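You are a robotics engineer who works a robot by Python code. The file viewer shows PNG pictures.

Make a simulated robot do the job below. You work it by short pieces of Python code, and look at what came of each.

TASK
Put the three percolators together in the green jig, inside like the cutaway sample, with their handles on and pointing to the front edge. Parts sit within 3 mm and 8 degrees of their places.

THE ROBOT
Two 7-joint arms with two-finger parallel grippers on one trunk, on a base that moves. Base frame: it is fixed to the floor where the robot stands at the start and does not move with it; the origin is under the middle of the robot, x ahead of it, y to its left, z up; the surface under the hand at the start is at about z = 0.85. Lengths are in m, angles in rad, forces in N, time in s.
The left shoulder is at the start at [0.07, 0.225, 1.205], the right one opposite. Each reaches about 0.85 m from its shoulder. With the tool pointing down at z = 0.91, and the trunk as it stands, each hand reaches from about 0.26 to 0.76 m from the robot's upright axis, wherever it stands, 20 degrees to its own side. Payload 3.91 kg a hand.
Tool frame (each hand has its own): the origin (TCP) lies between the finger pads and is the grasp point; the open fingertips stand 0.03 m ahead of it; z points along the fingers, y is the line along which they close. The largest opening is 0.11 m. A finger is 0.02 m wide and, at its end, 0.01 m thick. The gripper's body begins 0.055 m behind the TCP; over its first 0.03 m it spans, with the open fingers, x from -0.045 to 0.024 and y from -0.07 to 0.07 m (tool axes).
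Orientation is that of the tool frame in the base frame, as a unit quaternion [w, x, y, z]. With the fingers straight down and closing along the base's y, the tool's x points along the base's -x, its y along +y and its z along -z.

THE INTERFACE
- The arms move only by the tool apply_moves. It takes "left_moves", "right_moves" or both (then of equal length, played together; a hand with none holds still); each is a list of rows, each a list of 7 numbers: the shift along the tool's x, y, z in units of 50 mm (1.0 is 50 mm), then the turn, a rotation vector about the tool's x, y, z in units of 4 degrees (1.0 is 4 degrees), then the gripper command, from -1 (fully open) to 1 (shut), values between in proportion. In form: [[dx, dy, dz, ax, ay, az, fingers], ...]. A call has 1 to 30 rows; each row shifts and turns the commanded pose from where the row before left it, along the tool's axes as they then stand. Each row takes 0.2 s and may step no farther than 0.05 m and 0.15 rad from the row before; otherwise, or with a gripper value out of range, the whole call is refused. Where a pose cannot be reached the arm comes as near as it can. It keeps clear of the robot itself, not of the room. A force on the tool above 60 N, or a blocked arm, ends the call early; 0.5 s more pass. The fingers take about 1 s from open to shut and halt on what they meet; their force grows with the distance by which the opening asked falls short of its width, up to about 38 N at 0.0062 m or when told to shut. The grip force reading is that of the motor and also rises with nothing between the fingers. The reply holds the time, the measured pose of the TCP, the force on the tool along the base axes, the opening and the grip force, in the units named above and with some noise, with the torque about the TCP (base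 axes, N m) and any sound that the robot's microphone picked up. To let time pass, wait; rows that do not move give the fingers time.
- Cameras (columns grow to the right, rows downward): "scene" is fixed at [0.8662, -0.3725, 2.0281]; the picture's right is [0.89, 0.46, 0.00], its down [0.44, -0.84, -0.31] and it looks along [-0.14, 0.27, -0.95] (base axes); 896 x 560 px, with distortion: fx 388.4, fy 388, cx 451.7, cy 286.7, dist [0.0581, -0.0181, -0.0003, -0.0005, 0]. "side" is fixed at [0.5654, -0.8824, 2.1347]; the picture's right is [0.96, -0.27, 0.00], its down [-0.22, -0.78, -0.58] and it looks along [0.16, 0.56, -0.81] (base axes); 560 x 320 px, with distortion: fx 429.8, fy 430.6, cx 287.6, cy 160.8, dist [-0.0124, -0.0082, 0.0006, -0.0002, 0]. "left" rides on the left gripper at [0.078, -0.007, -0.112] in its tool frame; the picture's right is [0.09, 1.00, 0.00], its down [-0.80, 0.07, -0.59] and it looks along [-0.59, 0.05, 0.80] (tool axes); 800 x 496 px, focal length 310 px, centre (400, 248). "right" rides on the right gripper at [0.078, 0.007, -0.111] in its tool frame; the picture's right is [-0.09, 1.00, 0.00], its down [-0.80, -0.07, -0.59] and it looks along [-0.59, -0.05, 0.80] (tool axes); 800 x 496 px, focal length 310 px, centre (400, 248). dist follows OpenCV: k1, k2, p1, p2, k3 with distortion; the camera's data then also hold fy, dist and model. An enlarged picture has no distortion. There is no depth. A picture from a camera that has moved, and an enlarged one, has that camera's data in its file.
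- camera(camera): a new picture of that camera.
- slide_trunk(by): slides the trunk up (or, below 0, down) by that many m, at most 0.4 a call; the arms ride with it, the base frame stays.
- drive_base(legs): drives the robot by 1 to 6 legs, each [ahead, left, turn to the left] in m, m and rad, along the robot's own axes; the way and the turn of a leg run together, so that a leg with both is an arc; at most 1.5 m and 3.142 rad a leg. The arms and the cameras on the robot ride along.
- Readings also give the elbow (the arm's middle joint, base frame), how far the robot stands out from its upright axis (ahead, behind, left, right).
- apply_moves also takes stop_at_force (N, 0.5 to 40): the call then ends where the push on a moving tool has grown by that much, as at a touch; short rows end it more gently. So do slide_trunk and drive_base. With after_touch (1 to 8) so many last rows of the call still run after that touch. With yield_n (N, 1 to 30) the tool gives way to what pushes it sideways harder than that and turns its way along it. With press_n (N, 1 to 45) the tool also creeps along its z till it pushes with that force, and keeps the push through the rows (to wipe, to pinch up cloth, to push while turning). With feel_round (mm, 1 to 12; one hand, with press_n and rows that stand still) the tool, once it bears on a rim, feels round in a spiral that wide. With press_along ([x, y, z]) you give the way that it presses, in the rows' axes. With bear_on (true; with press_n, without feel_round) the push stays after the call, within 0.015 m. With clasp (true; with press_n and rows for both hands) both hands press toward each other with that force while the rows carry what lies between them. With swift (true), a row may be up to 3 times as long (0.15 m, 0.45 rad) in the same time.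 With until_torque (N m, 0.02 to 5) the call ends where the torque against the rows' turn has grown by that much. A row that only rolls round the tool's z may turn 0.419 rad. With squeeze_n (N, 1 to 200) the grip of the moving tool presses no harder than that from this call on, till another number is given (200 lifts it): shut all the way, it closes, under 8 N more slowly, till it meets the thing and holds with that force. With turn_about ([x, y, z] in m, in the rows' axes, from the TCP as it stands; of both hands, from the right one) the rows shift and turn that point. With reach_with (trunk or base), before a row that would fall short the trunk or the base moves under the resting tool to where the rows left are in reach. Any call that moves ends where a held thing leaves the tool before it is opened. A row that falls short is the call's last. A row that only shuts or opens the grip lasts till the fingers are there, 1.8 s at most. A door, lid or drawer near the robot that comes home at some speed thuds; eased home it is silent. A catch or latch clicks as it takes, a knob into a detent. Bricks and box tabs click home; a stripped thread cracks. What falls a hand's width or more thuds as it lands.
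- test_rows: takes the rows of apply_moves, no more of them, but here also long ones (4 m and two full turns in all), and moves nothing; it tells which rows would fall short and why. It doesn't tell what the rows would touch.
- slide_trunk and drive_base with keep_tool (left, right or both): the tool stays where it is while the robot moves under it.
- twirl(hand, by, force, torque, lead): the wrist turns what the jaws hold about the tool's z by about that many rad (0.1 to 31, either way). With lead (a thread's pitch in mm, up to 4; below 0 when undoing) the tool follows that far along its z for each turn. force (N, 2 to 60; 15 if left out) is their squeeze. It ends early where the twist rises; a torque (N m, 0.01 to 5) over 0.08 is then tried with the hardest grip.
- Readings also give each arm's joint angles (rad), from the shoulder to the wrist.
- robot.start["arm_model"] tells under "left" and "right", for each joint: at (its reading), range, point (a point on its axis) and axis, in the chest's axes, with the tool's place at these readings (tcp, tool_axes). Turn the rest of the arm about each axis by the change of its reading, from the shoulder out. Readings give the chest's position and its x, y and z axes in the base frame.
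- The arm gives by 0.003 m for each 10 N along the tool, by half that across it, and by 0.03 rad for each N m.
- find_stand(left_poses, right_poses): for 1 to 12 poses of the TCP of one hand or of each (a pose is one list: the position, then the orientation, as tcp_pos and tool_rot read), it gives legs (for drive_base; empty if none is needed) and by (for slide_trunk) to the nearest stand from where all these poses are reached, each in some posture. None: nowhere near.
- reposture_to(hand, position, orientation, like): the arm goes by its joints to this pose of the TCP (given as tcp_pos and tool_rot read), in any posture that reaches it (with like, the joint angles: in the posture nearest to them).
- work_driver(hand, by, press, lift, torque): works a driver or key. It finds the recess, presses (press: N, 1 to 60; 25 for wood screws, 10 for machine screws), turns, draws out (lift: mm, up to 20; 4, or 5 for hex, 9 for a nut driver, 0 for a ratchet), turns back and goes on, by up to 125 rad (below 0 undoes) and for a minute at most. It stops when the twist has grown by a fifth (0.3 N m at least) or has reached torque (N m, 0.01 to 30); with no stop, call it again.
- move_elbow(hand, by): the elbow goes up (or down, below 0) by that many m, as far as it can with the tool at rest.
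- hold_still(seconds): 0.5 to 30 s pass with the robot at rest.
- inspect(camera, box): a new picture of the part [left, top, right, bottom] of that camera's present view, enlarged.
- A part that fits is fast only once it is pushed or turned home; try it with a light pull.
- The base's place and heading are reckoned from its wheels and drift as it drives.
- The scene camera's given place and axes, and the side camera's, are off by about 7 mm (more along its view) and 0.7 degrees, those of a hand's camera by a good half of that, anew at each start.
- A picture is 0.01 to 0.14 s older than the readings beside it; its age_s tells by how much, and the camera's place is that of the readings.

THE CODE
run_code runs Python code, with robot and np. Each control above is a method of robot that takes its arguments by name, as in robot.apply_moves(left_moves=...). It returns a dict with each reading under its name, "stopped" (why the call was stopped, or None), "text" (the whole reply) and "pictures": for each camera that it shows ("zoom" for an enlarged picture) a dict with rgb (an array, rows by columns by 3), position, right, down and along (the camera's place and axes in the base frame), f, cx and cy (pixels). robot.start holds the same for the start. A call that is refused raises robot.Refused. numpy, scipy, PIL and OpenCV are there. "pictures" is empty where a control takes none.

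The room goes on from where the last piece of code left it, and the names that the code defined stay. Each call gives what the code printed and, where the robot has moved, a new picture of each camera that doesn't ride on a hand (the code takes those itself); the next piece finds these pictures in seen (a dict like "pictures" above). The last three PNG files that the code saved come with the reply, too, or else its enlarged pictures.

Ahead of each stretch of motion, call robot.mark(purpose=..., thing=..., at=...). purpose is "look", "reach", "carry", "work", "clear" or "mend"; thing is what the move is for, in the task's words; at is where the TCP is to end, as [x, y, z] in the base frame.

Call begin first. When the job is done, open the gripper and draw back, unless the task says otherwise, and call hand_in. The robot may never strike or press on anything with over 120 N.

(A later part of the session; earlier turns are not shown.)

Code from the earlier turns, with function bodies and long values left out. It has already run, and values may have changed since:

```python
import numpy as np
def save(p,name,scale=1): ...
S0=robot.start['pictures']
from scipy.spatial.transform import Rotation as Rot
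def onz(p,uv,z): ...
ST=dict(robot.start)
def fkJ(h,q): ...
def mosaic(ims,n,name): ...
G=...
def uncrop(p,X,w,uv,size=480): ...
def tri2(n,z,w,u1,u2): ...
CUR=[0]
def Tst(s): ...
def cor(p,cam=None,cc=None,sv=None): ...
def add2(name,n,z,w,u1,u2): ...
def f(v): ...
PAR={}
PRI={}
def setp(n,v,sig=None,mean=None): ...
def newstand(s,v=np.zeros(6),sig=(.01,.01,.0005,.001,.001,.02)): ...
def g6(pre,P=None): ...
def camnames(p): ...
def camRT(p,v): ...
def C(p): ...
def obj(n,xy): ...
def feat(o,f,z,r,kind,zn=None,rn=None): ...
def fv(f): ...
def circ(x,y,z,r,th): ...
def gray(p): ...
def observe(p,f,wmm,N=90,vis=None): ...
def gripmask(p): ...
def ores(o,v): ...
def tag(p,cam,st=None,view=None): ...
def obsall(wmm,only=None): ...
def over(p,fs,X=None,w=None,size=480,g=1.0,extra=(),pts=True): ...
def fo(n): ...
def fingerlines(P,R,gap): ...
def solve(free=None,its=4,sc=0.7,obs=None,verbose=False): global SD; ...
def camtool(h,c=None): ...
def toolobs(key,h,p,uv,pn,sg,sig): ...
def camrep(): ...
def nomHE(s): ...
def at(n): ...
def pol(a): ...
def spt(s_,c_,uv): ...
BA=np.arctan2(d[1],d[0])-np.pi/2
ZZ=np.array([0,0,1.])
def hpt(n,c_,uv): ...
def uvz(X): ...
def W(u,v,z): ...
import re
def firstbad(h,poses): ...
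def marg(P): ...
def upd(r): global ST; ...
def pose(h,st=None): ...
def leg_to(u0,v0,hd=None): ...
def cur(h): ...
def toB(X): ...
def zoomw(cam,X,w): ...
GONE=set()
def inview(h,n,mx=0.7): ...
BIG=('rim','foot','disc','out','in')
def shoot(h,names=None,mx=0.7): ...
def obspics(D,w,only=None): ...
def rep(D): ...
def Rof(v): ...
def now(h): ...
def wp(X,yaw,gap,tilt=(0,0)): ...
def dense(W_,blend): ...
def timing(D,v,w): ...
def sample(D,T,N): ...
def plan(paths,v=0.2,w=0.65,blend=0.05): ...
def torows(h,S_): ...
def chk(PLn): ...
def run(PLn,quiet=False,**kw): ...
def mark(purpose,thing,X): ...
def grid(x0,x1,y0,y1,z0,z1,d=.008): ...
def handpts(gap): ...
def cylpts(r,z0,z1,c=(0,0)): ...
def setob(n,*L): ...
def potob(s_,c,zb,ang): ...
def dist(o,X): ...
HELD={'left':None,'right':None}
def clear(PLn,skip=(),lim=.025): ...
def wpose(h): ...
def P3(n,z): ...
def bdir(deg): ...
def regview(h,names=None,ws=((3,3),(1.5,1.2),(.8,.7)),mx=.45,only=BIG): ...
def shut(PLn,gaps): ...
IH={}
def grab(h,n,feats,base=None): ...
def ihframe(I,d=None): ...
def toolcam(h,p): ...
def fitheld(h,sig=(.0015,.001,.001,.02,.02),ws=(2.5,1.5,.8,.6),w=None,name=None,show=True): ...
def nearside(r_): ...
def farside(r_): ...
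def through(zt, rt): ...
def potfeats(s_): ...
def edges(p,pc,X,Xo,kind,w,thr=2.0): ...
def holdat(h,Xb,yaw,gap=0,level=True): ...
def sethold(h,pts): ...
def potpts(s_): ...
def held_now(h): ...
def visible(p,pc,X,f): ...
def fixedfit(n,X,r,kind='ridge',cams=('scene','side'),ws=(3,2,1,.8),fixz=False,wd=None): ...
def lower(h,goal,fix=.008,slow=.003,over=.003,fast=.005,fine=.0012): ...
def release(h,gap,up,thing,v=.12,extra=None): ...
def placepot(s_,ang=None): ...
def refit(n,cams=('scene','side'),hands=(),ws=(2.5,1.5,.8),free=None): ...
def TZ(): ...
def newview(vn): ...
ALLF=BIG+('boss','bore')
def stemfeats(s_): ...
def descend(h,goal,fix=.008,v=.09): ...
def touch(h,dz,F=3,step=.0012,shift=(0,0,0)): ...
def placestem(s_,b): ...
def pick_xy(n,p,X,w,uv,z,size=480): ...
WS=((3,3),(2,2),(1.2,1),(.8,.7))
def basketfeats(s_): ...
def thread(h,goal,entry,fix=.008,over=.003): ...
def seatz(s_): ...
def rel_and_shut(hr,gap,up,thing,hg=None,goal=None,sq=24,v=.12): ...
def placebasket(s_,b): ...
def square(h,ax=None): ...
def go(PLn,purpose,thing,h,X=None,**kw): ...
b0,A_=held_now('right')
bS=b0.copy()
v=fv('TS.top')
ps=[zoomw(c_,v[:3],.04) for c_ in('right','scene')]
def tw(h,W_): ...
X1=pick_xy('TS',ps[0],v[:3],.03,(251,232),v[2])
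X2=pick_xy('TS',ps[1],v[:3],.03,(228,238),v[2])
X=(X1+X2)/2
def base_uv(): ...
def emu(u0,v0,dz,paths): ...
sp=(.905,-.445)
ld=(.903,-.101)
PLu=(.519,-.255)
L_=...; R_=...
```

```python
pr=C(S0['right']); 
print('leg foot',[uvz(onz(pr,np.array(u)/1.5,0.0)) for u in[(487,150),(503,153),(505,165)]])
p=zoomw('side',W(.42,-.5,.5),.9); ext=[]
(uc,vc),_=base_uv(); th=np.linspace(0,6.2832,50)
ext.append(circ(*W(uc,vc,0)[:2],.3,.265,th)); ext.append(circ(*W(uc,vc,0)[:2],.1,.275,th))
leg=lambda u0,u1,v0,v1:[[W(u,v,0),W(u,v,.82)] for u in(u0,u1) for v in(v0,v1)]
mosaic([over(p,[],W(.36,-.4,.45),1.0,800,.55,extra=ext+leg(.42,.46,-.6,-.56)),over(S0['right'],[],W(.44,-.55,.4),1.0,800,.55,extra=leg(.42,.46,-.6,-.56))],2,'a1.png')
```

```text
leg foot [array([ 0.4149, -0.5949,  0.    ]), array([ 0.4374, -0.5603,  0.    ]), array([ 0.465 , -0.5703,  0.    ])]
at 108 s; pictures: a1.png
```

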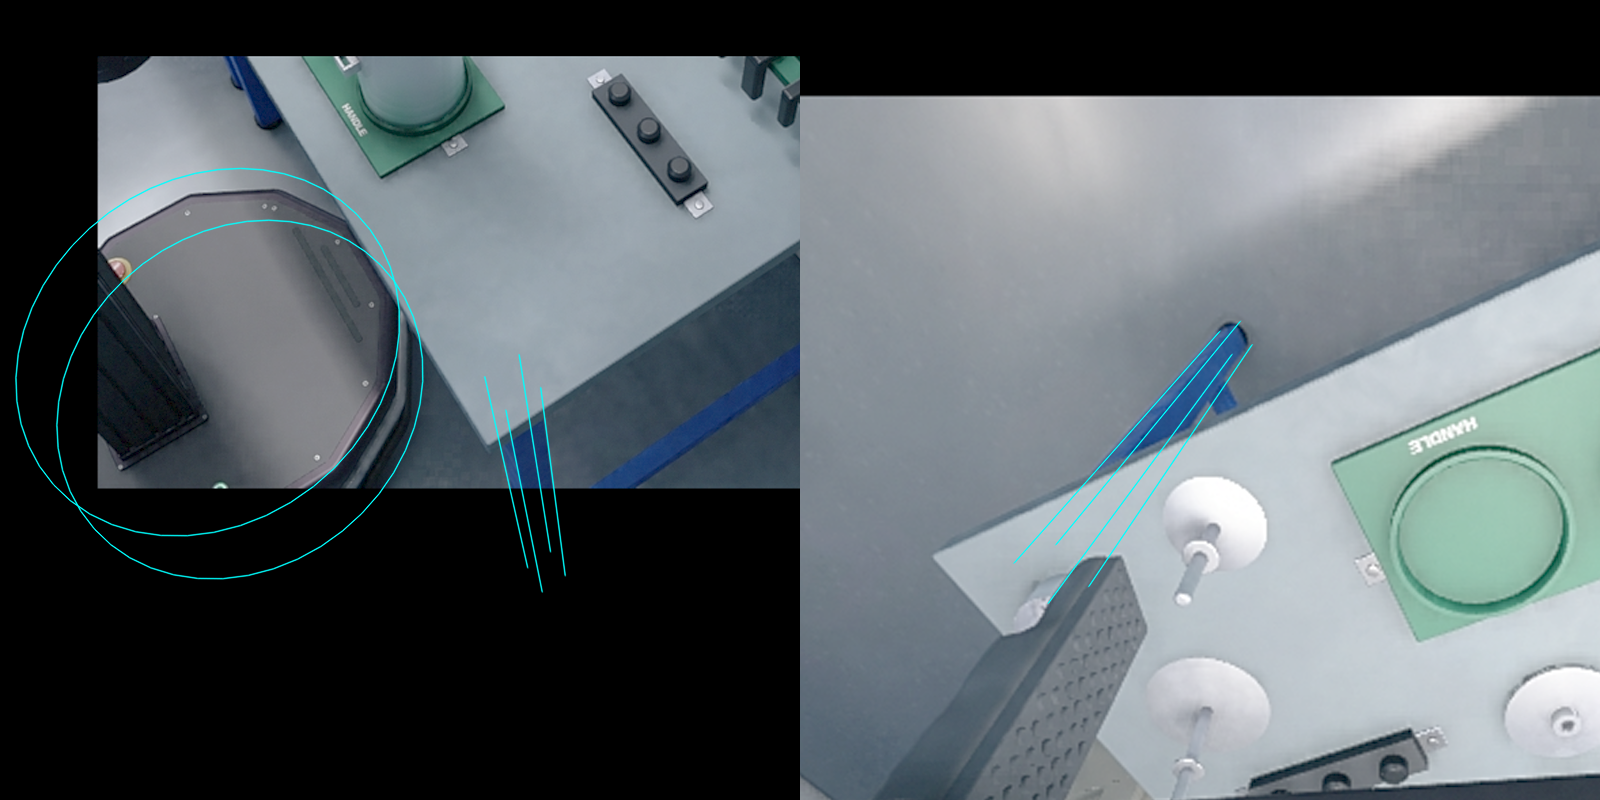

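```python
def drive(u0,v0,purpose,thing,h):
    lg=leg_to(u0,v0); (uc,vc),_=base_uv(); lg[2]=lg[2] if abs(lg[2])>.015 else 0.0
    if lg[2]==0.0:
        x,y,th=ST['robot x, y, heading']; th+=PAR[f'st.{CUR[0]}.5']; lg[:2]=[float(t) for t in (Rot.from_euler('z',-th).as_matrix()@W(u0-uc,v0-vc,0))[:2]]
    mark(purpose,thing,now(h)[:3]+W(u0-uc,v0-vc,0)); print(lg)
    r=upd(robot.drive_base(legs=[lg])); print(r['stopped'],r['robot x, y, heading'],r['clock'],[l for l in r['text'].split('\n') if not re.match(r'(left|right|clock|trunk travel|robot x|stands out|chest )',l)])
    v=g6(f'st.{CUR[0]}'); v[2:5]=0; CUR[0]+=1; newstand(CUR[0],v,(.01,.01,.0002,.0003,.0003,.02))
def regstand(nl=None,nr=None,ws=((7,6),(4,3),(2,1.5),(1,.7))):
    D={'left':shoot('left',nl,.5),'right':shoot('right',nr,.5)}; s=f'st.{CUR[0]}.'; vn=[cur(h)[1] for h in D]
    for w_,sc in ws:
        for h in D: obspics(D[h],w_,('rim','foot','disc') if w_>2 else BIG)
        solve(free=lambda n:n.startswith(s) or (w_<=2 and any(n.startswith('vw.'+x+'.') for x in vn)),sc=sc,its=6)
    print(g6(s[:-1]),base_uv())
    for h,x in zip(D,vn): print(h,(g6('vw.'+x)*1e3).round(2),rep(D[h]))
    return D
GONE|={'TL','TS','BL','BS'}
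drive(.283,-.26,'reach','large spreader plate','right')
D=regstand()
save(ST['left_pic'],'l.png',1.3); save(ST['right_pic'],'r.png',1.3)
```

```text
[0.0938270975621398, -0.14149030498439288, 0.0]
None [0.3482, -0.1656, 0.315] 109.9 []
[-0.0031  0.0052 -0.      0.      0.     -0.0069] (array([ 0.2778, -0.2601]), np.float64(-0.13225268040191304))
left [ 0.78 -0.46 -0.05 -1.13  0.06 -1.24] {'basketM': [(47, 0.51)], 'PM': [(89, 0.49)], 'PS': [(60, 0.4)]}
right [-0.52 -0.56 -0.38 -1.    0.66  1.77] {'basketM': [(65, 0.44)], 'lidM': [(90, 0.67)], 'PM': [(60, 0.13)], 'PS': [(90, 0.19)]}
at 110 s; pictures: scene, side, l.png, r.png
```

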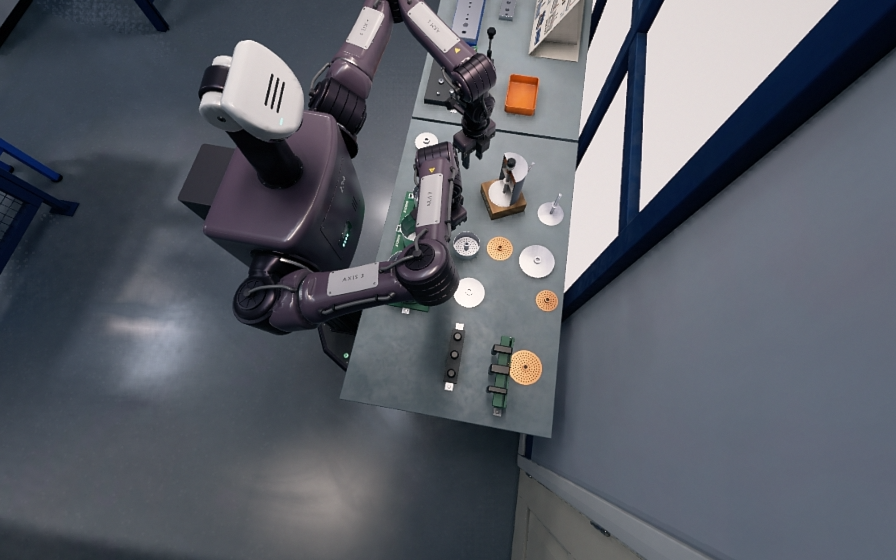

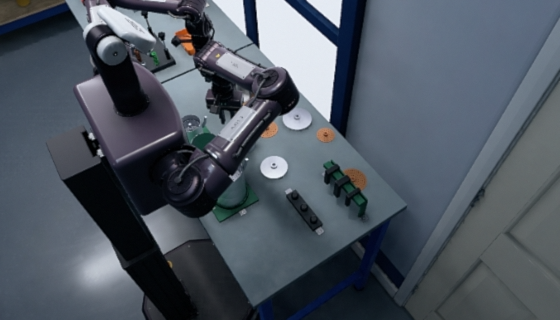

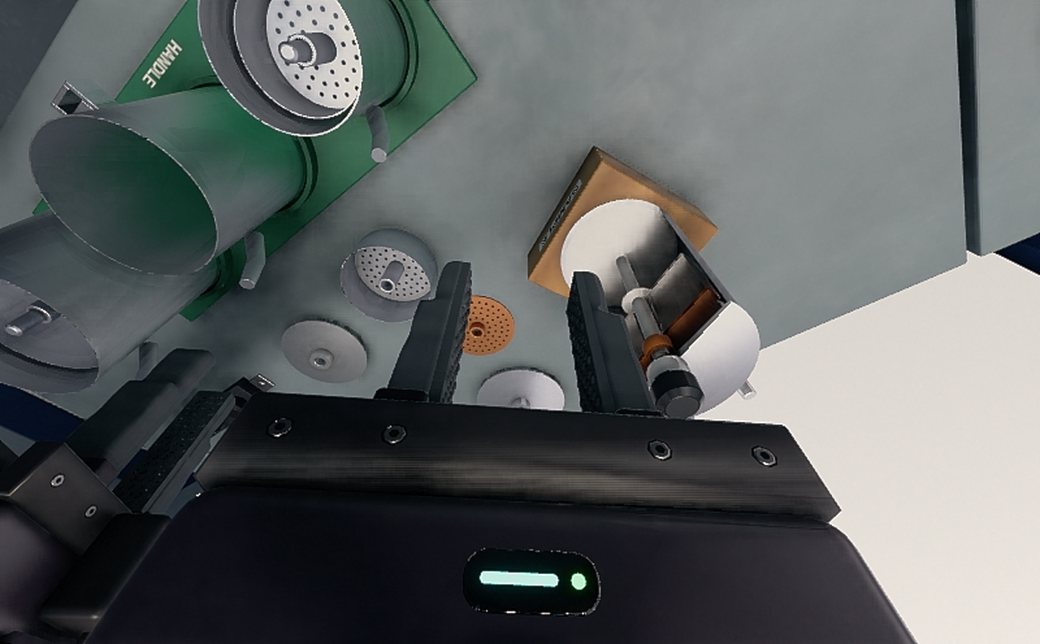

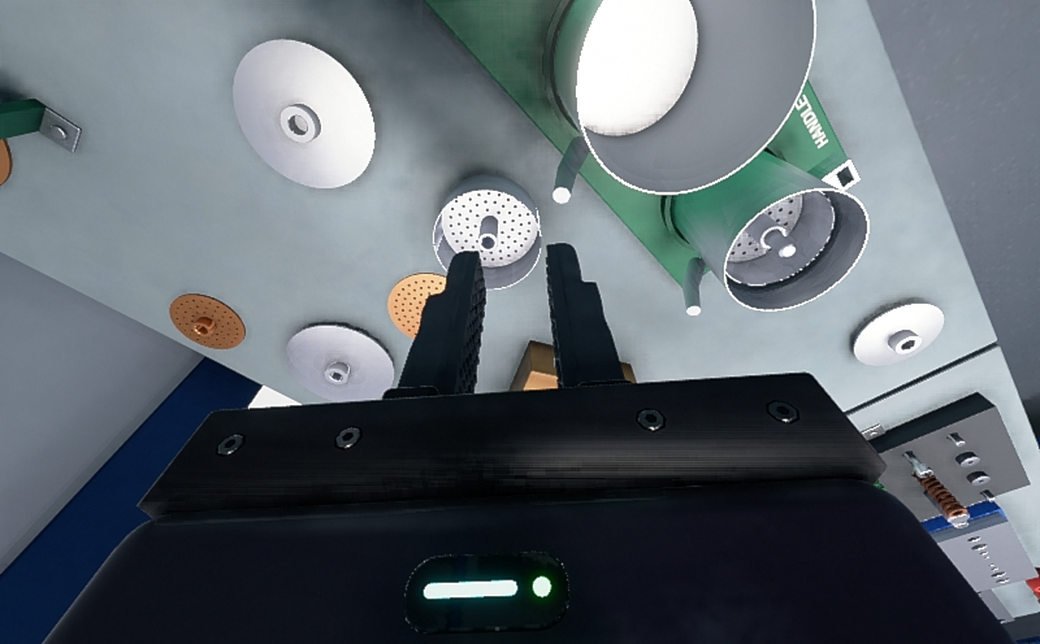

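```python
print('spr',PAR['spr.z']-TZ(),PAR['sprb.z']-TZ(),'lid',PAR['lid.z']-TZ(),PAR['lidb.z']-TZ(),TZ())
gP=P3('sprL',PAR['spr.z']+.0317); gD=P3('lidL',PAR['lidb.z']+.022)
Wr=[wp(W(.72,-.30,1.085),25,.035),wp(gP+.16*ZZ,0,.04),wp(gP+.02*ZZ,0,.04)]
Wl=[wp(W(.70,-.04,1.12),-30,.045),wp(gD+.12*ZZ,-15,.046),wp(gD+.02*ZZ,-15,.046)]
PLn=plan({'left':Wl,'right':Wr},v=.2,blend=.05); clear(PLn); chk(PLn)
clear({'right':np.array([wp(gP,0,.04)])},skip=('sprL','table'))
```

```text
spr 0.0025322921194645964 0.012625322509062897 lid 0.007824205650989735 0.02267565636836233 0.8506015401435008
left near: {'hand-lidL': '15mm@17'}
right near: {'hand-sprL': '16mm@17', 'hand-table': '24mm@17'}
hand-hand 0.082
{'left': 17, 'right': 17} every row is in reach
right near: {'hand-rack': '7mm@1'}
hand-hand 0.082
at 110 s; pictures: scene, side
```

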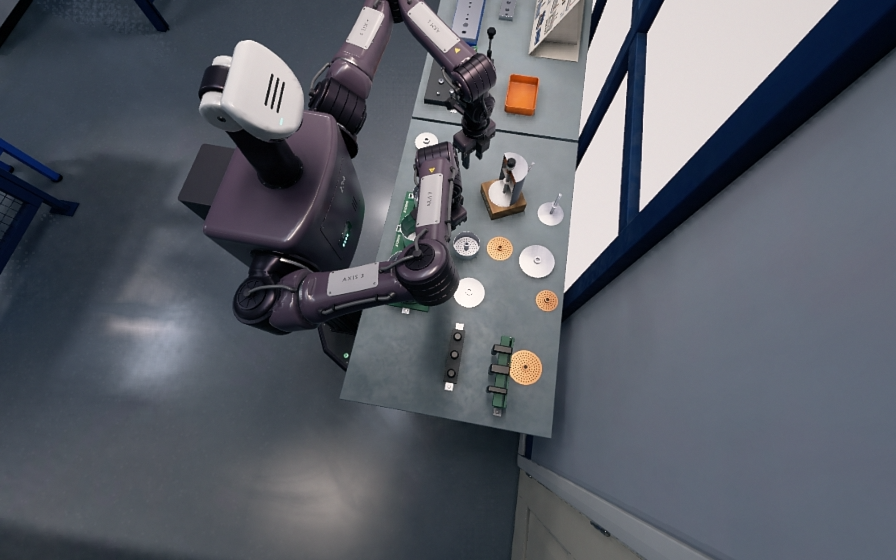

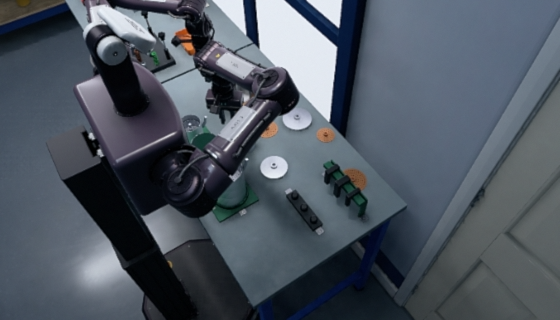

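```python
r=go(PLn,'reach','large spreader plate','right')
save(ST['left_pic'],'l.png',1.3); save(ST['right_pic'],'r.png',1.3)
DR=regview('right',['sprL','sprS'],ws=((5,4),)+WS,only=ALLF); DL=regview('left',['lidL','sprS','stemM'],ws=((5,4),)+WS,only=ALLF)
for h,n,z in(('right','sprL',PAR['sprb.z']),('left','lidL',PAR['lidb.z'])):
    P,R=wpose(h); print(n,'boss top in tool',(R.T@(P3(n,z)-P)*1e3).round(1))
mosaic([over(DR['sprL'],fo('sprL'),size=700),over(DL['lidL'],fo('lidL'),size=700)],2,'a1.png')
```

```text
left uvz [ 0.9065 -0.0982  0.9165] err mm [1.8 2.4 1.2] deg [-0.04 -0.03 -0.1 ] gap 0.0453 grip 0.1 F [0.5, 0.1, 0.1] q [1.459, 0.148, -2.169, 0.719, -1.049, 0.365, 2.018]
right uvz [ 0.9053 -0.4454  0.9084] err mm [-1.7  0.3  3.6] deg [ 0.04  0.18 -0.16] gap 0.0394 grip 0.0 F [-0.3, -0.3, 0.3] q [1.456, 0.154, -2.231, 0.698, -1.0, 0.412, 2.272]
t 114.4 stopped None ["left joints allow a turn about the tool's z of: [5.236, -1.396]", "right joints allow a turn about the tool's z of: [1.222, -5.411]"] chest z 1.3481
right view [ 0.9   1.1   0.63 -0.17 -0.86 -2.04] {'sprL': [(31, 0.13), (30, 1.35), (41, 0.55)], 'sprS': [(35, 0.56), (44, 1.8), (57, 0.91)]}
left view [ 0.47 -1.38 -1.68  0.61 -1.67 -1.72] {'lidL': [(52, 0.31), (18, 0.45), (43, 0.43)], 'sprS': [(24, 0.12)], 'stemM': [(76, 0.28)]}
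sprL boss top in tool [-0.2 -1.  45.4]
lidL boss top in tool [-1.  -2.7 43.7]
at 114 s; pictures: scene, side, l.png, r.png, a1.png
```

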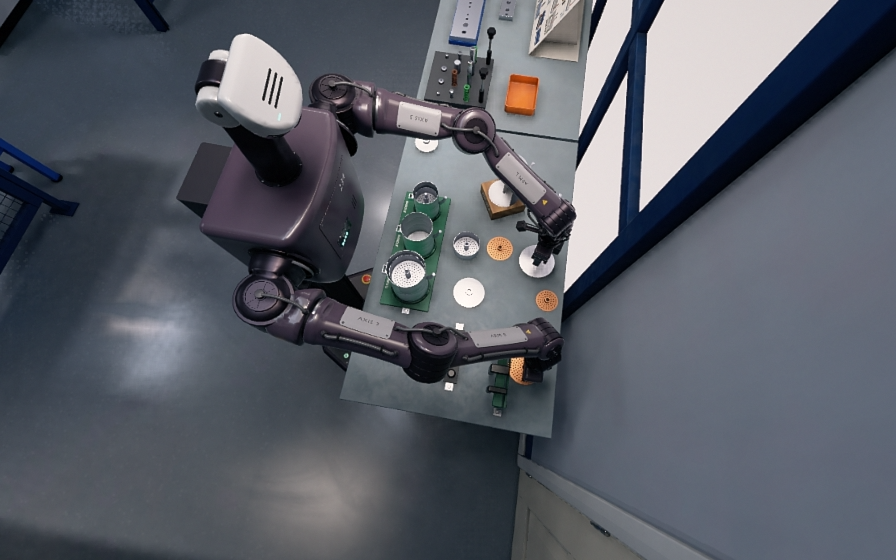

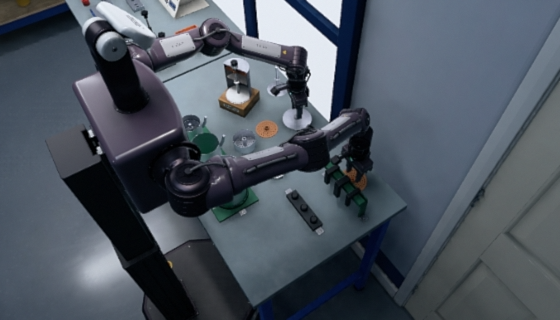

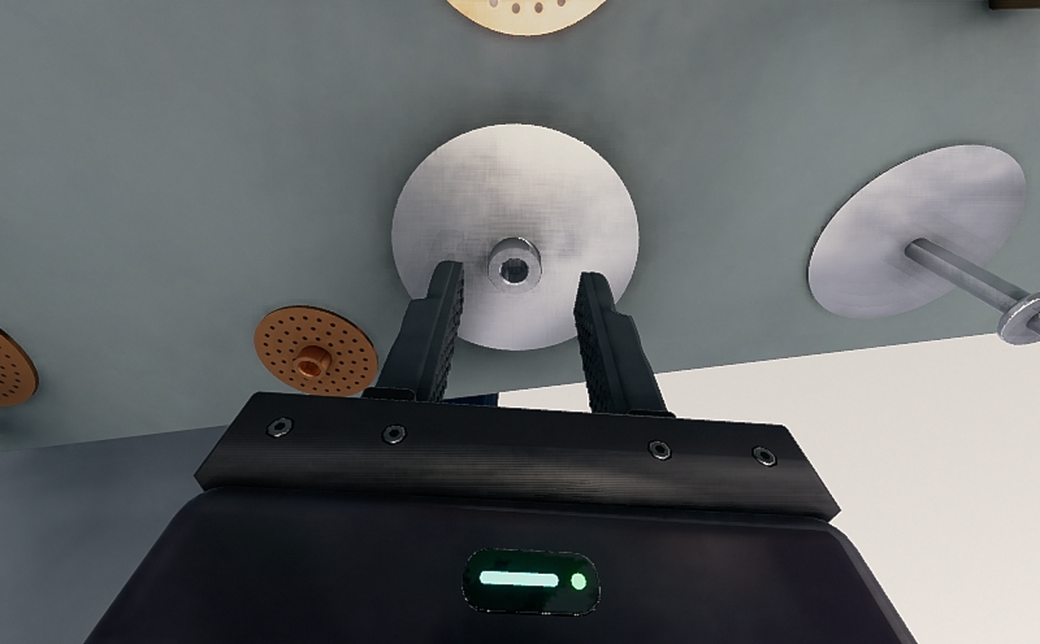

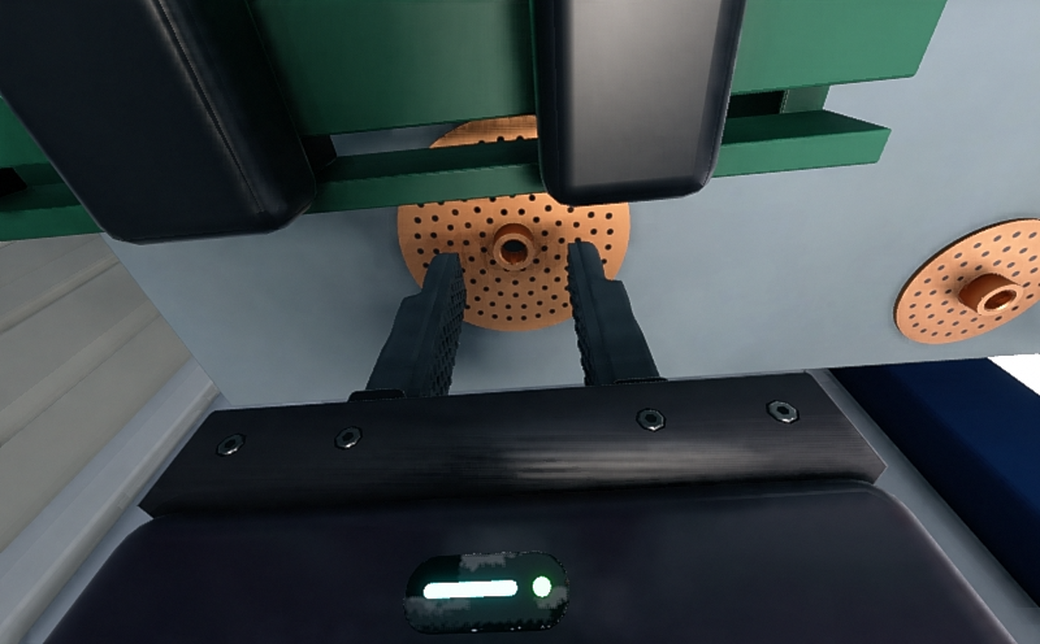

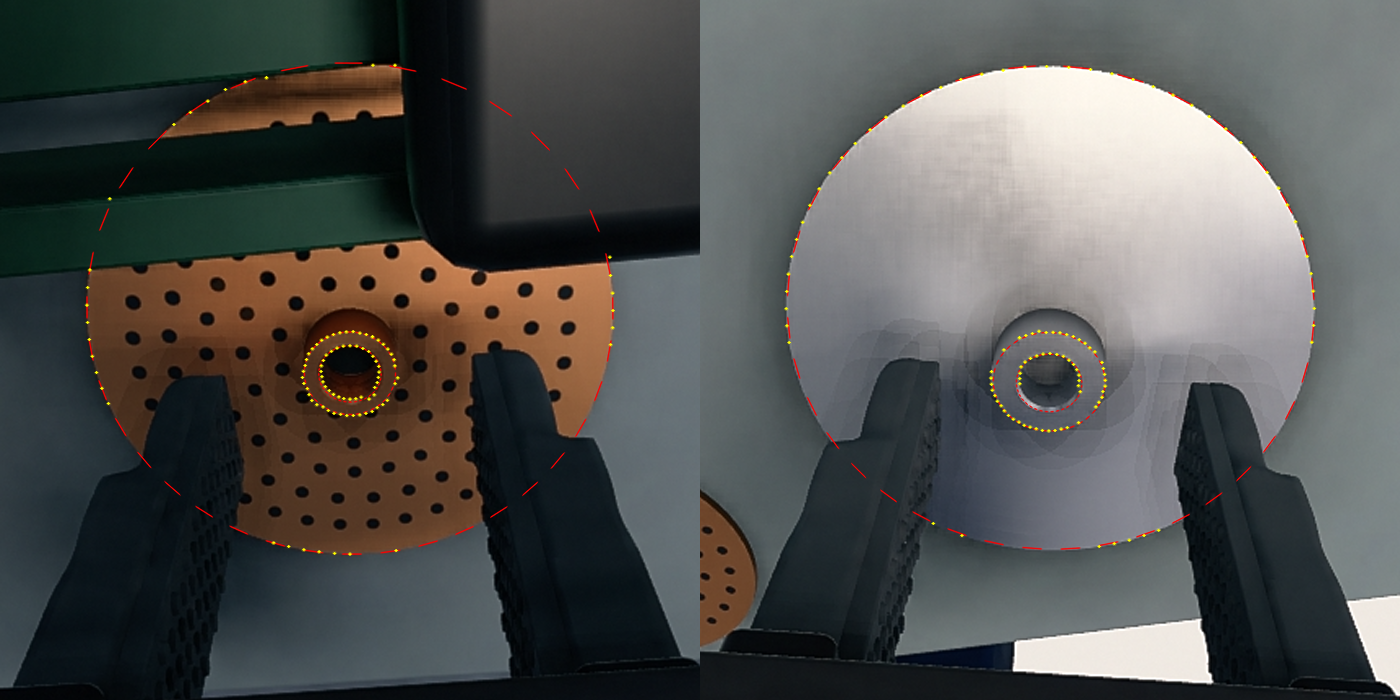

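```python
gP=P3('sprL',PAR['spr.z']+.032); gD=P3('lidL',PAR['lidb.z']+.021)
r=go(shut(plan({'left':[wp(gD,-15,.046)],'right':[wp(gP,0,.04)]},v=.06),{'left':0,'right':0}),'reach','large spreader plate','right',squeeze_n=28)
def sprfeats(s_): return [(PAR['spr.z']-TZ(),PAR[f'spr{s_}.disc.r'],'any',None),(PAR['sprb.z']-TZ(),PAR['sprbore.r'],'bout',None)]
def lidfeats(s_): return [(PAR['lid.z']-TZ(),PAR[f'lid{s_}.disc.r'],'any',None),(PAR['lidb.z']-TZ(),PAR['lidbore.r'],'any',None),(PAR['lidb.z']-TZ(),PAR['lidboss.r'],'any',None)]
DR=regview('right',['sprL','sprS'],ws=WS); DL=regview('left',['lidL','sprS','stemM'],ws=WS)
grab('right','sprL',sprfeats('L')); square('right'); fitheld('right',sig=(.001,.001,.0008,.001,.001),ws=(1.5,.8,.6))
grab('left','lidL',lidfeats('L')); square('left'); fitheld('left',sig=(.001,.001,.0008,.001,.001),ws=(1.5,.8,.6))
```

```text
left uvz [ 0.905  -0.1029  0.8934] err mm [ 0.3 -2.4 -0.9] deg [-0.21  0.46 -0.  ] gap 0.0231 grip 22.3 F [-0.6, 0.5, 0.2] q [1.398, 0.093, -2.192, 0.62, -1.025, 0.375, 2.002]
right uvz [ 0.9088 -0.4441  0.8844] err mm [ 1.9  1.6 -0.7] deg [0.25 0.03 0.21] gap 0.017 grip 22.6 F [0.2, -0.8, 2.1] q [1.374, 0.08, -2.274, 0.539, -0.972, 0.471, 2.243]
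t 118.2 stopped None ["left joints allow a turn about the tool's z of: [5.236, -1.571]", "right joints allow a turn about the tool's z of: [1.047, -5.411]"] chest z 1.3481
right view [-1.37 -1.49 -0.12  0.76 -0.68  1.84] {'sprL': [(12, 0.09)], 'sprS': [(13, 0.11)]}
left view [ 2.11 -1.82 -0.61 -0.99 -0.39  2.36] {'lidL': [(57, 0.2)], 'sprS': [], 'stemM': [(60, 0.71)]}
right sprL base in tool mm [ 0.5  0.1 32. ] axis [ 0.0038 -0.0003 -1.    ] chg [ 0.2  0.5 -1.  -0.3  0.3] sd [0.1 0.1 0.2 1.  1. ] [(19, 0.22), (22, 0.87)]
left lidL base in tool mm [-1.2 -0.1 43.4] axis [-0.0014  0.0001 -1.    ] chg [-0.3  0.   1.2  0.1  0.1] sd [0.1 0.  0.1 0.9 1. ] [(71, 0.3), (33, 0.21), (25, 0.16)]
at 118 s; pictures: scene, side, held_right.png, held_left.png
```

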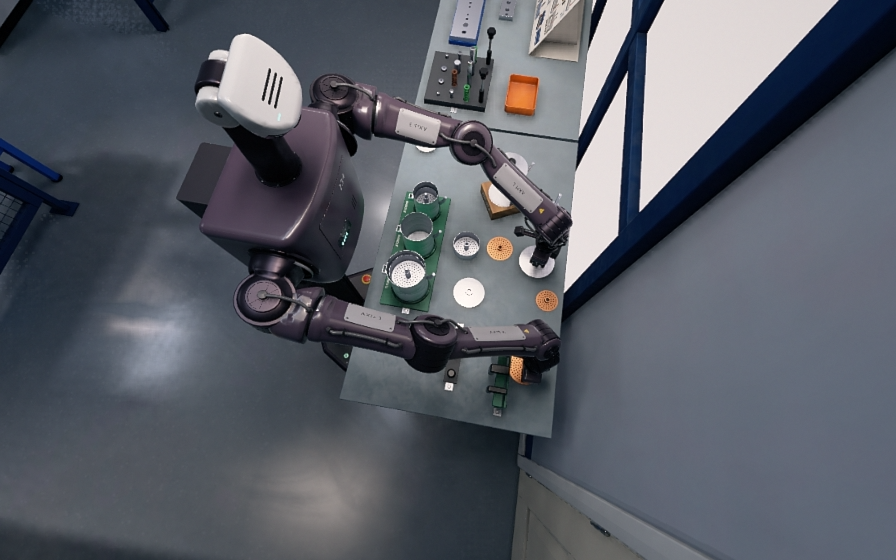

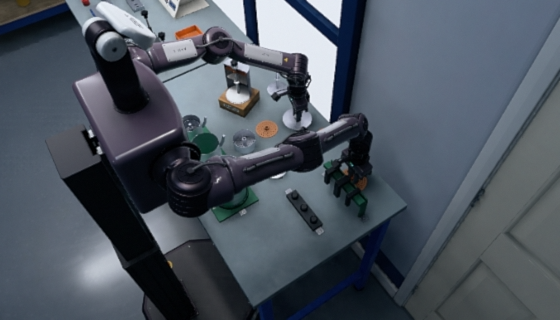

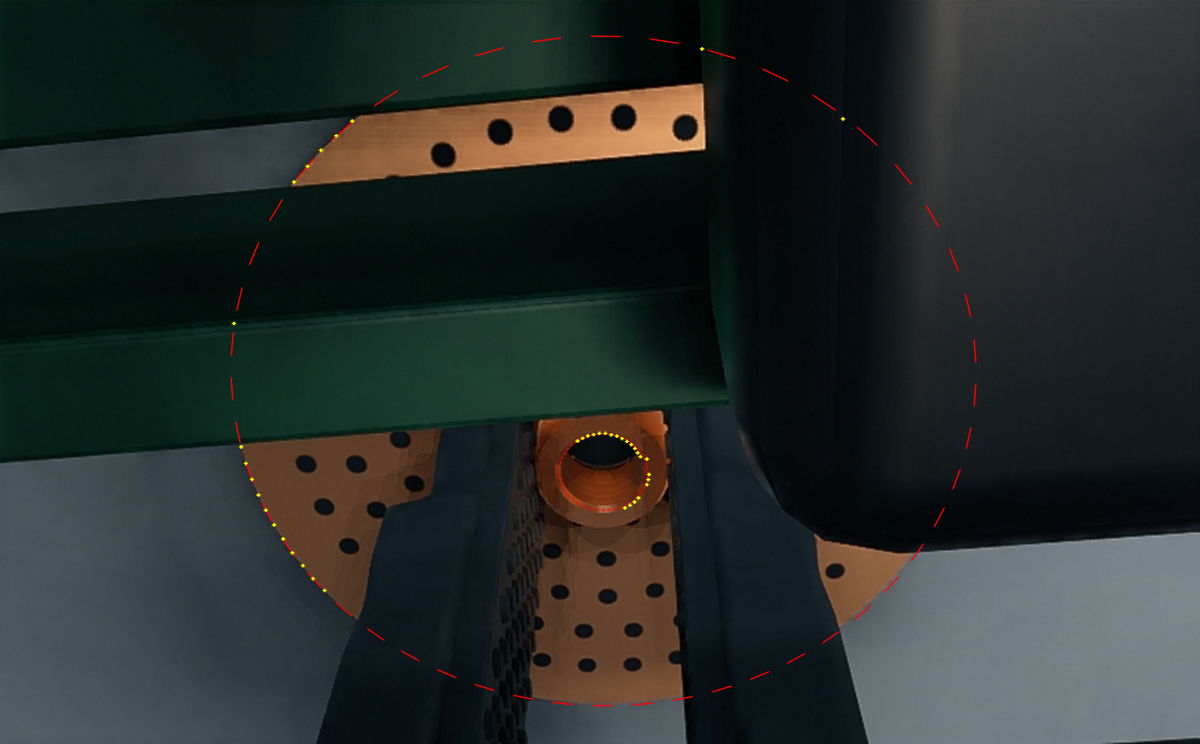

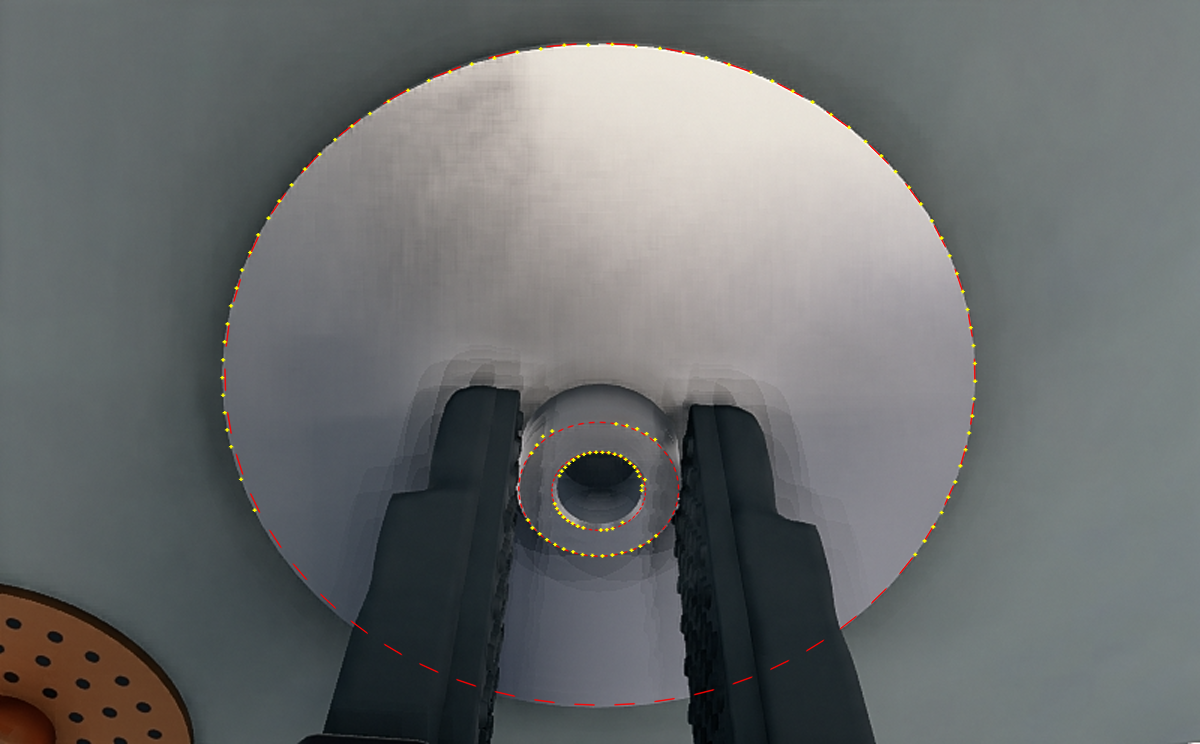

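```python
sethold('right',np.vstack([cylpts(.0505,0,.0025)])); sethold('left',cylpts(.0572,0,.008))
b0,_=held_now('right'); zr=PAR['PL.rim.z']; print(uvz(b0))
Wr=[holdat('right',b0+W(.012,0,.05),0),holdat('right',b0+W(.012,0,.165),0),holdat('right',W(.70,-.34,1.05),45),holdat('right',P3('TL',zr+.04),70),holdat('right',P3('TL',zr+.006),70)]
PLn=plan({'right':Wr},v=.19,blend=.04); clear(PLn); chk(PLn)
```

```text
[ 0.9067 -0.4453  0.8516]
right near: {'hand-table': '2mm@0', 'hand-hM': '13mm@0', 'hand-hL': '13mm@0', 'held-rack': '4mm@0', 'held-table': '0mm@0', 'held-hM': '18mm@2', 'held-hL': '21mm@2', 'hand-PL': '11mm@19', 'held-PL': '9mm@19'}
hand-hand 0.201
{'right': 19} every row is in reach
at 118 s; pictures: scene, side
```

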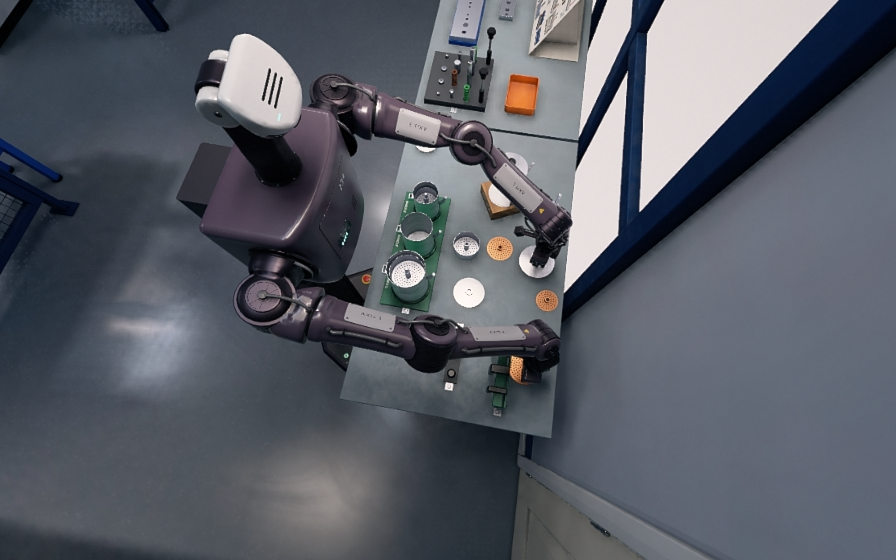

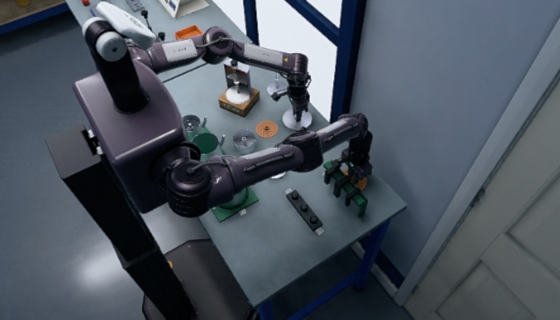

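```python
r=go(PLn,'carry','large spreader plate','right')
fitheld('right',sig=(.001,.001,.0006,.01,.01),ws=(1.5,.8,.6))
save(ST['right_pic'],'r.png',1.3)
DR=regview('right',['PL','PM','PS','lidM','ringL','basketM'],ws=((5,4),)+WS)
b0,A_=held_now('right'); print('offset from stem mm',(uvz(b0-P3('TL',PAR['TL.top.z']))*1e3).round(1),'axis',uvz(A_[:,2]))
```

```text
right uvz [ 0.522  -0.2525  1.0462] err mm [ 2.5  1.4 -2.3] deg [-0.33 -0.18 -0.43] gap 0.017 grip 22.7 F [0.5, 0.2, -1.1] q [1.843, 0.056, -1.871, 2.264, -1.192, 0.031, 2.522]
t 123.0 stopped None ["right joints allow a turn about the tool's z of: [0.524, -4.538]"] chest z 1.3452
right sprL base in tool mm [ 0.4 -0.1 32. ] axis [ 0.0083  0.0177 -0.9998] chg [-0.1 -0.1  0.  18.  -4.5] sd [0.1 0.  0.1 3.3 6.1] [(75, 0.45), (31, 0.96)]
right view [ 0.51 -0.89 -0.94  0.24  0.78  0.1 ] {'PL': [(48, 0.27)], 'PM': [], 'PS': [], 'lidM': [(66, 0.63)], 'ringL': [(28, 0.46), (28, 0.13)], 'basketM': []}
offset from stem mm [1.7 0.3 9.5] axis [-0.024   0.0074  0.9997]
at 123 s; pictures: scene, side, held_right.png, r.png
```

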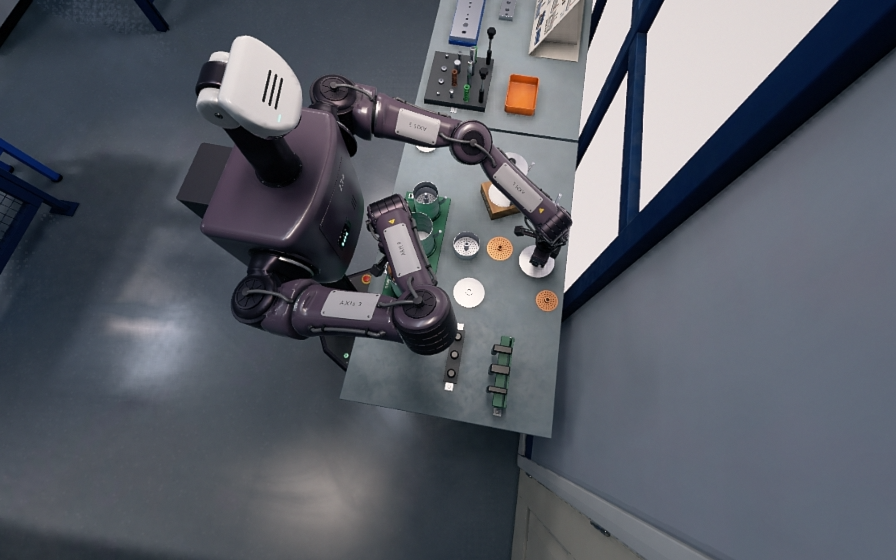

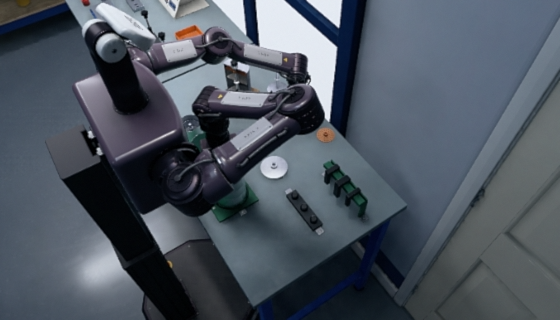

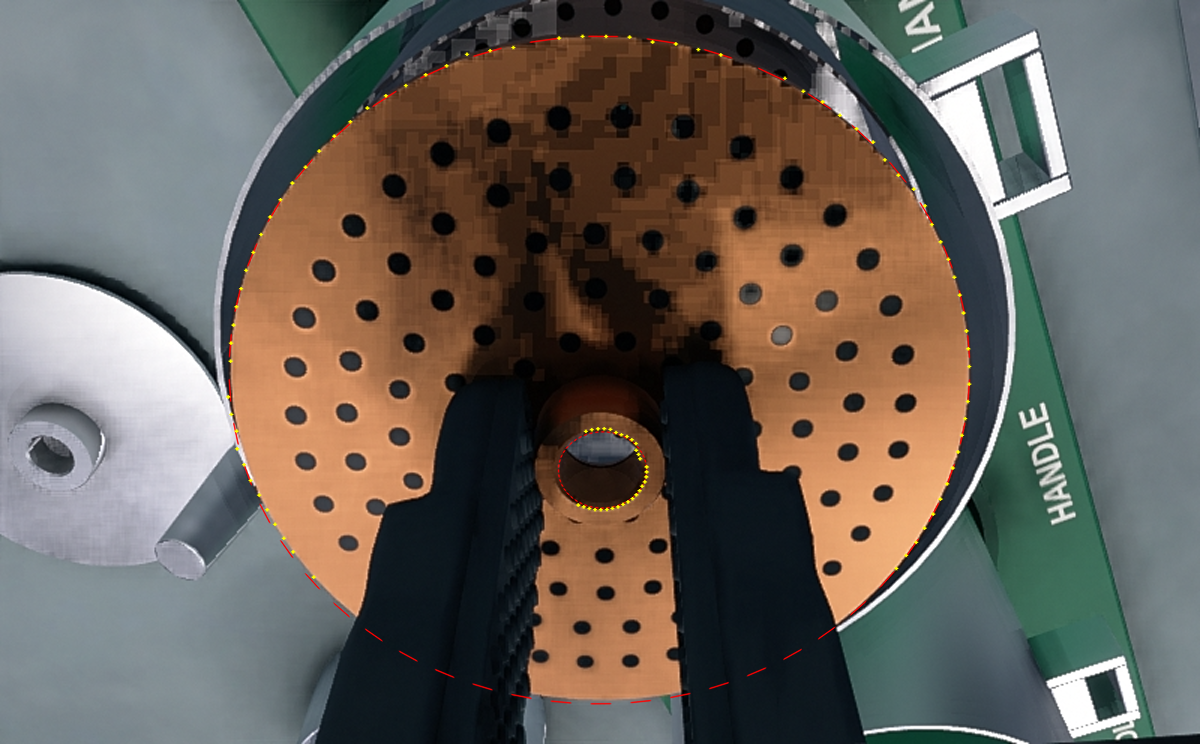

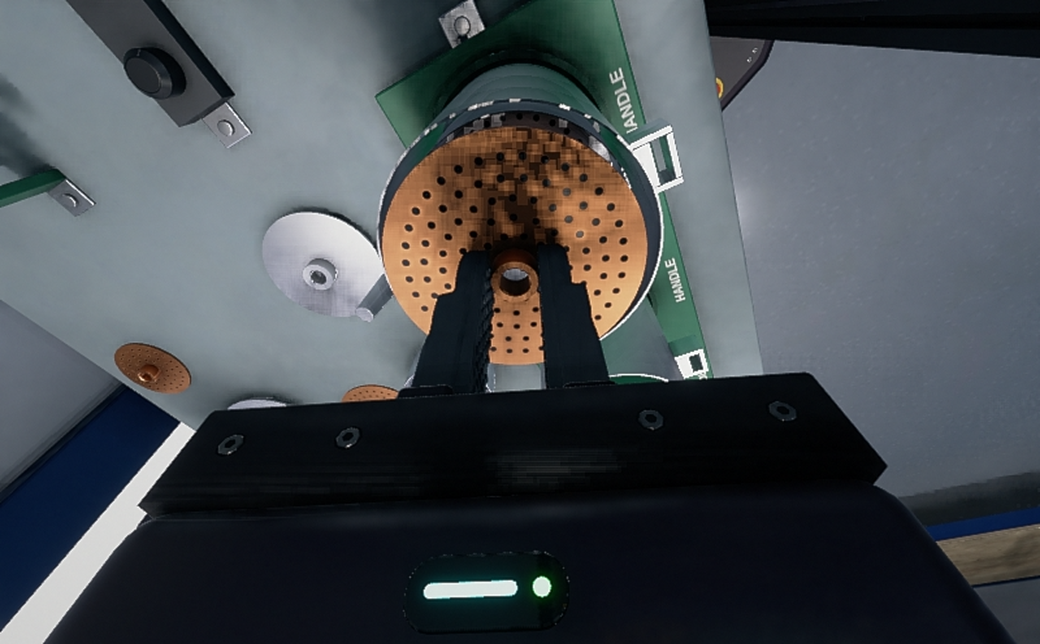

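```python
square('right',ax=0.002); IH['right']['o'][0]-=.0002
def sprz(s_): return seatz(s_)+PAR[f'basket{s_}.rim.z']-TZ()
b0,A_=held_now('right')
g=holdat('right',P3('TL',sprz('L')),70); PLn=thread('right',g,b0[2]-PAR['TL.top.z'],fix=.006,over=.004)
r=go(PLn,'carry','large spreader plate','right',X=g,stop_at_force=4)
DR=regview('right',['PL','lidM','ringL'],ws=WS)
b0,A_=held_now('right'); print('offset from seat mm',(uvz(b0-P3('TL',sprz('L')))*1e3).round(1),'axis',uvz(A_[:,2]))
save(zoomw('right',b0,.2),'r.png',1.4)
```

```text
right uvz [ 0.5183 -0.2519  1.0213] err mm [-1.   2.3  4.9] deg [ 0.22 -0.07  0.15] gap 0.017 grip 22.7 F [0.6, 0.4, 1.2] q [1.785, 0.037, -1.936, 2.232, -1.161, -0.042, 2.489]
t 126.1 stopped stopped in row 13 (right hand): the force on the tool changed by as much as was asked; the commanded pose now lies on the row's line, as far along as the tool got ["right joints allow a turn about the tool's z of: [0.524, -4.712]", "stopped in row 13 (right hand): the force on the tool changed by as much as was asked; the commanded pose now lies on the row's line, as far along as the tool got"] chest z 1.3452
right view [-0.45 -0.88 -0.34  0.87  1.1   1.04] {'PL': [(53, 0.4)], 'lidM': [(62, 0.56)], 'ringL': [(27, 0.36), (28, 0.1)]}
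offset from seat mm [-1.3  1.2  0.5] axis [0.0046 0.0006 1.    ]
at 126 s; pictures: scene, side, r.png
```

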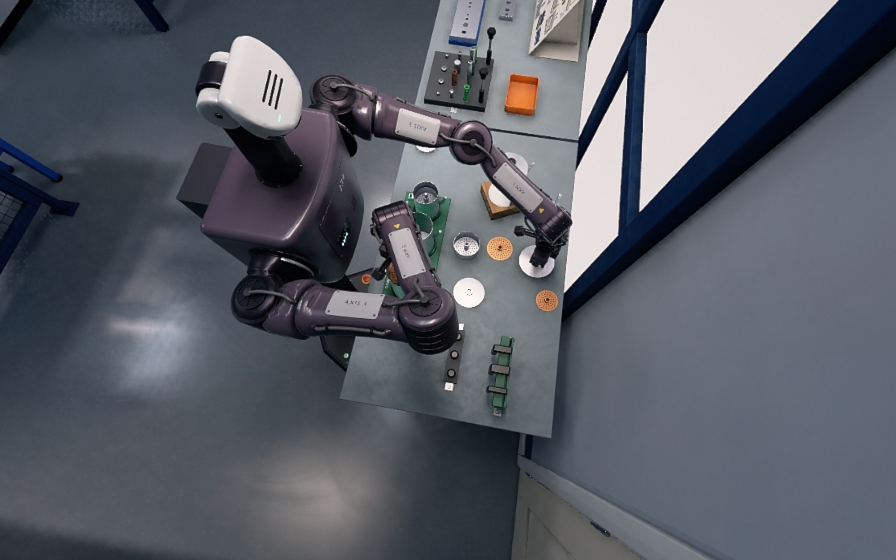

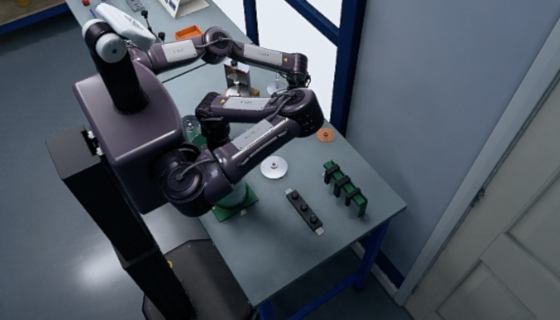

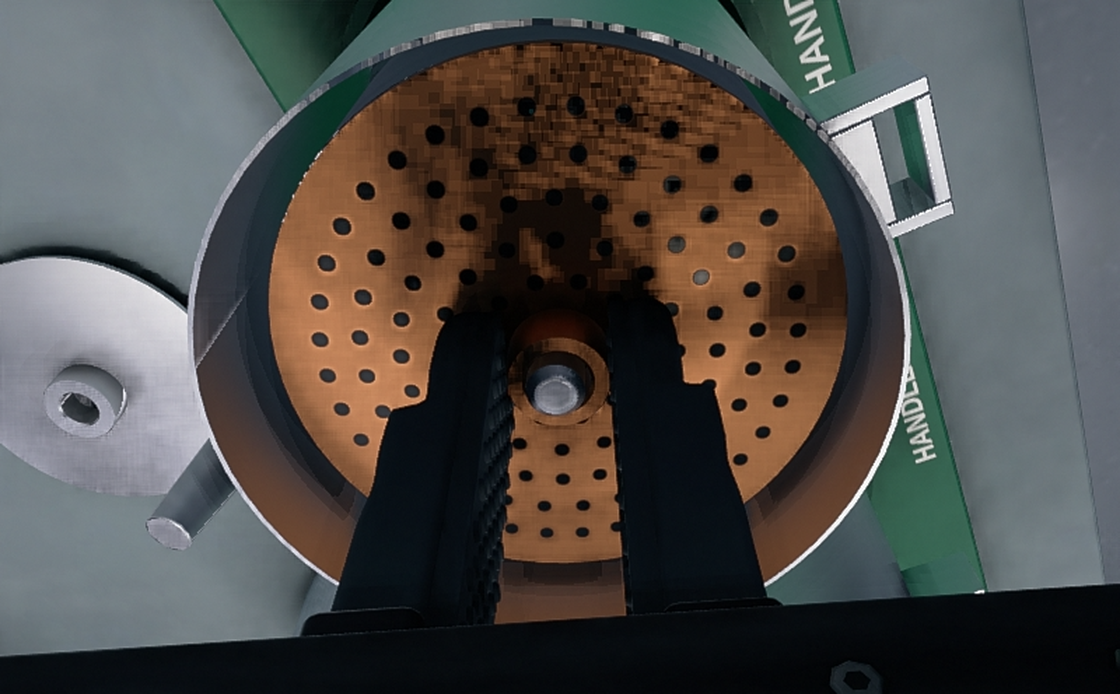

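```python
def release2(h,gap,up,thing,shift=None,v=.13):
    s0=now(h); pre=[]
    if shift is not None:
        for t in(.5,1,1): s=s0.copy(); s[:3]+=t*np.array(shift); pre.append(s)
        s0=pre[-1]
    s1=s0.copy(); s1[6]=gap; N=max(3,int(np.ceil(up/v/.2+2.5))); k=np.arange(N)+.5; sp=np.minimum(1,np.minimum(k/2.0,(N-k)/3.0)); S_=np.tile(s1,(N,1)); S_[:,2]+=up*np.cumsum(sp)/sp.sum()
    mark('clear',thing,S_[-1]); HELD[h]=None
    return run({h:np.vstack(pre+[s1,S_])})
sh=(P3('PL',0)-np.r_[b0[:2],0])*.8; print(uvz(sh))
r=release2('right',.032,.055,'large spreader plate',shift=sh)
DR=regview('right',['PL','lidM','ringL','PM'],ws=WS)
def placespr(s_):
    n='S'+s_; obj(n,at('P'+s_)); G[n]=tuple(at(n)); GONE.add(n)
    feat(n,'disc',sprz(s_)+PAR['spr.z']-TZ(),0,'any',rn=f'spr{s_}.disc.r'); PRI[n+'.disc.z']=(PAR[n+'.disc.z'],.0005)
    feat(n,'boss',sprz(s_)+PAR['sprb.z']-TZ(),0,'any',rn='sprboss.r'); PRI[n+'.boss.z']=(PAR[n+'.boss.z'],.0005)
placespr('L'); ps=refit('SL',cams=(),hands=('right',),ws=(2,1.2,.8)); print(uvz(P3('ringL',0)),uvz(P3('PL',0)),PAR['SL.disc.z']-PRI['SL.disc.z'][0])
mosaic([over(ps[0],fo('SL')+['PL.rim'],w=.14,size=700)],1,'a1.png')
```

```text
[ 0.0006 -0.0013  0.    ]
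right uvz [ 0.5188 -0.2533  1.0766] err mm [-0.   1.   0.6] deg [-0.05  0.12  0.07] gap 0.032 grip 0.1 F [-0.1, 0.0, -0.8] q [1.881, 0.101, -1.782, 2.3, -1.234, 0.117, 2.525]
t 128.9 stopped None ["right joints allow a turn about the tool's z of: [0.349, -4.363]"] chest z 1.3452
right view [-1.   -1.02 -0.05  1.83  1.    0.06] {'PL': [(61, 0.24)], 'lidM': [(82, 0.68)], 'ringL': [(29, 0.5), (28, 0.2)], 'PM': []}
SL [ 0.5185 -0.2546  0.9913] [('right', 64, 0.11), ('right', 51, 0.53)]
[ 0.5188 -0.2554  0.    ] [ 0.5188 -0.2549  0.    ] 0.0003116069789481646
at 129 s; pictures: scene, side, a1.png
```

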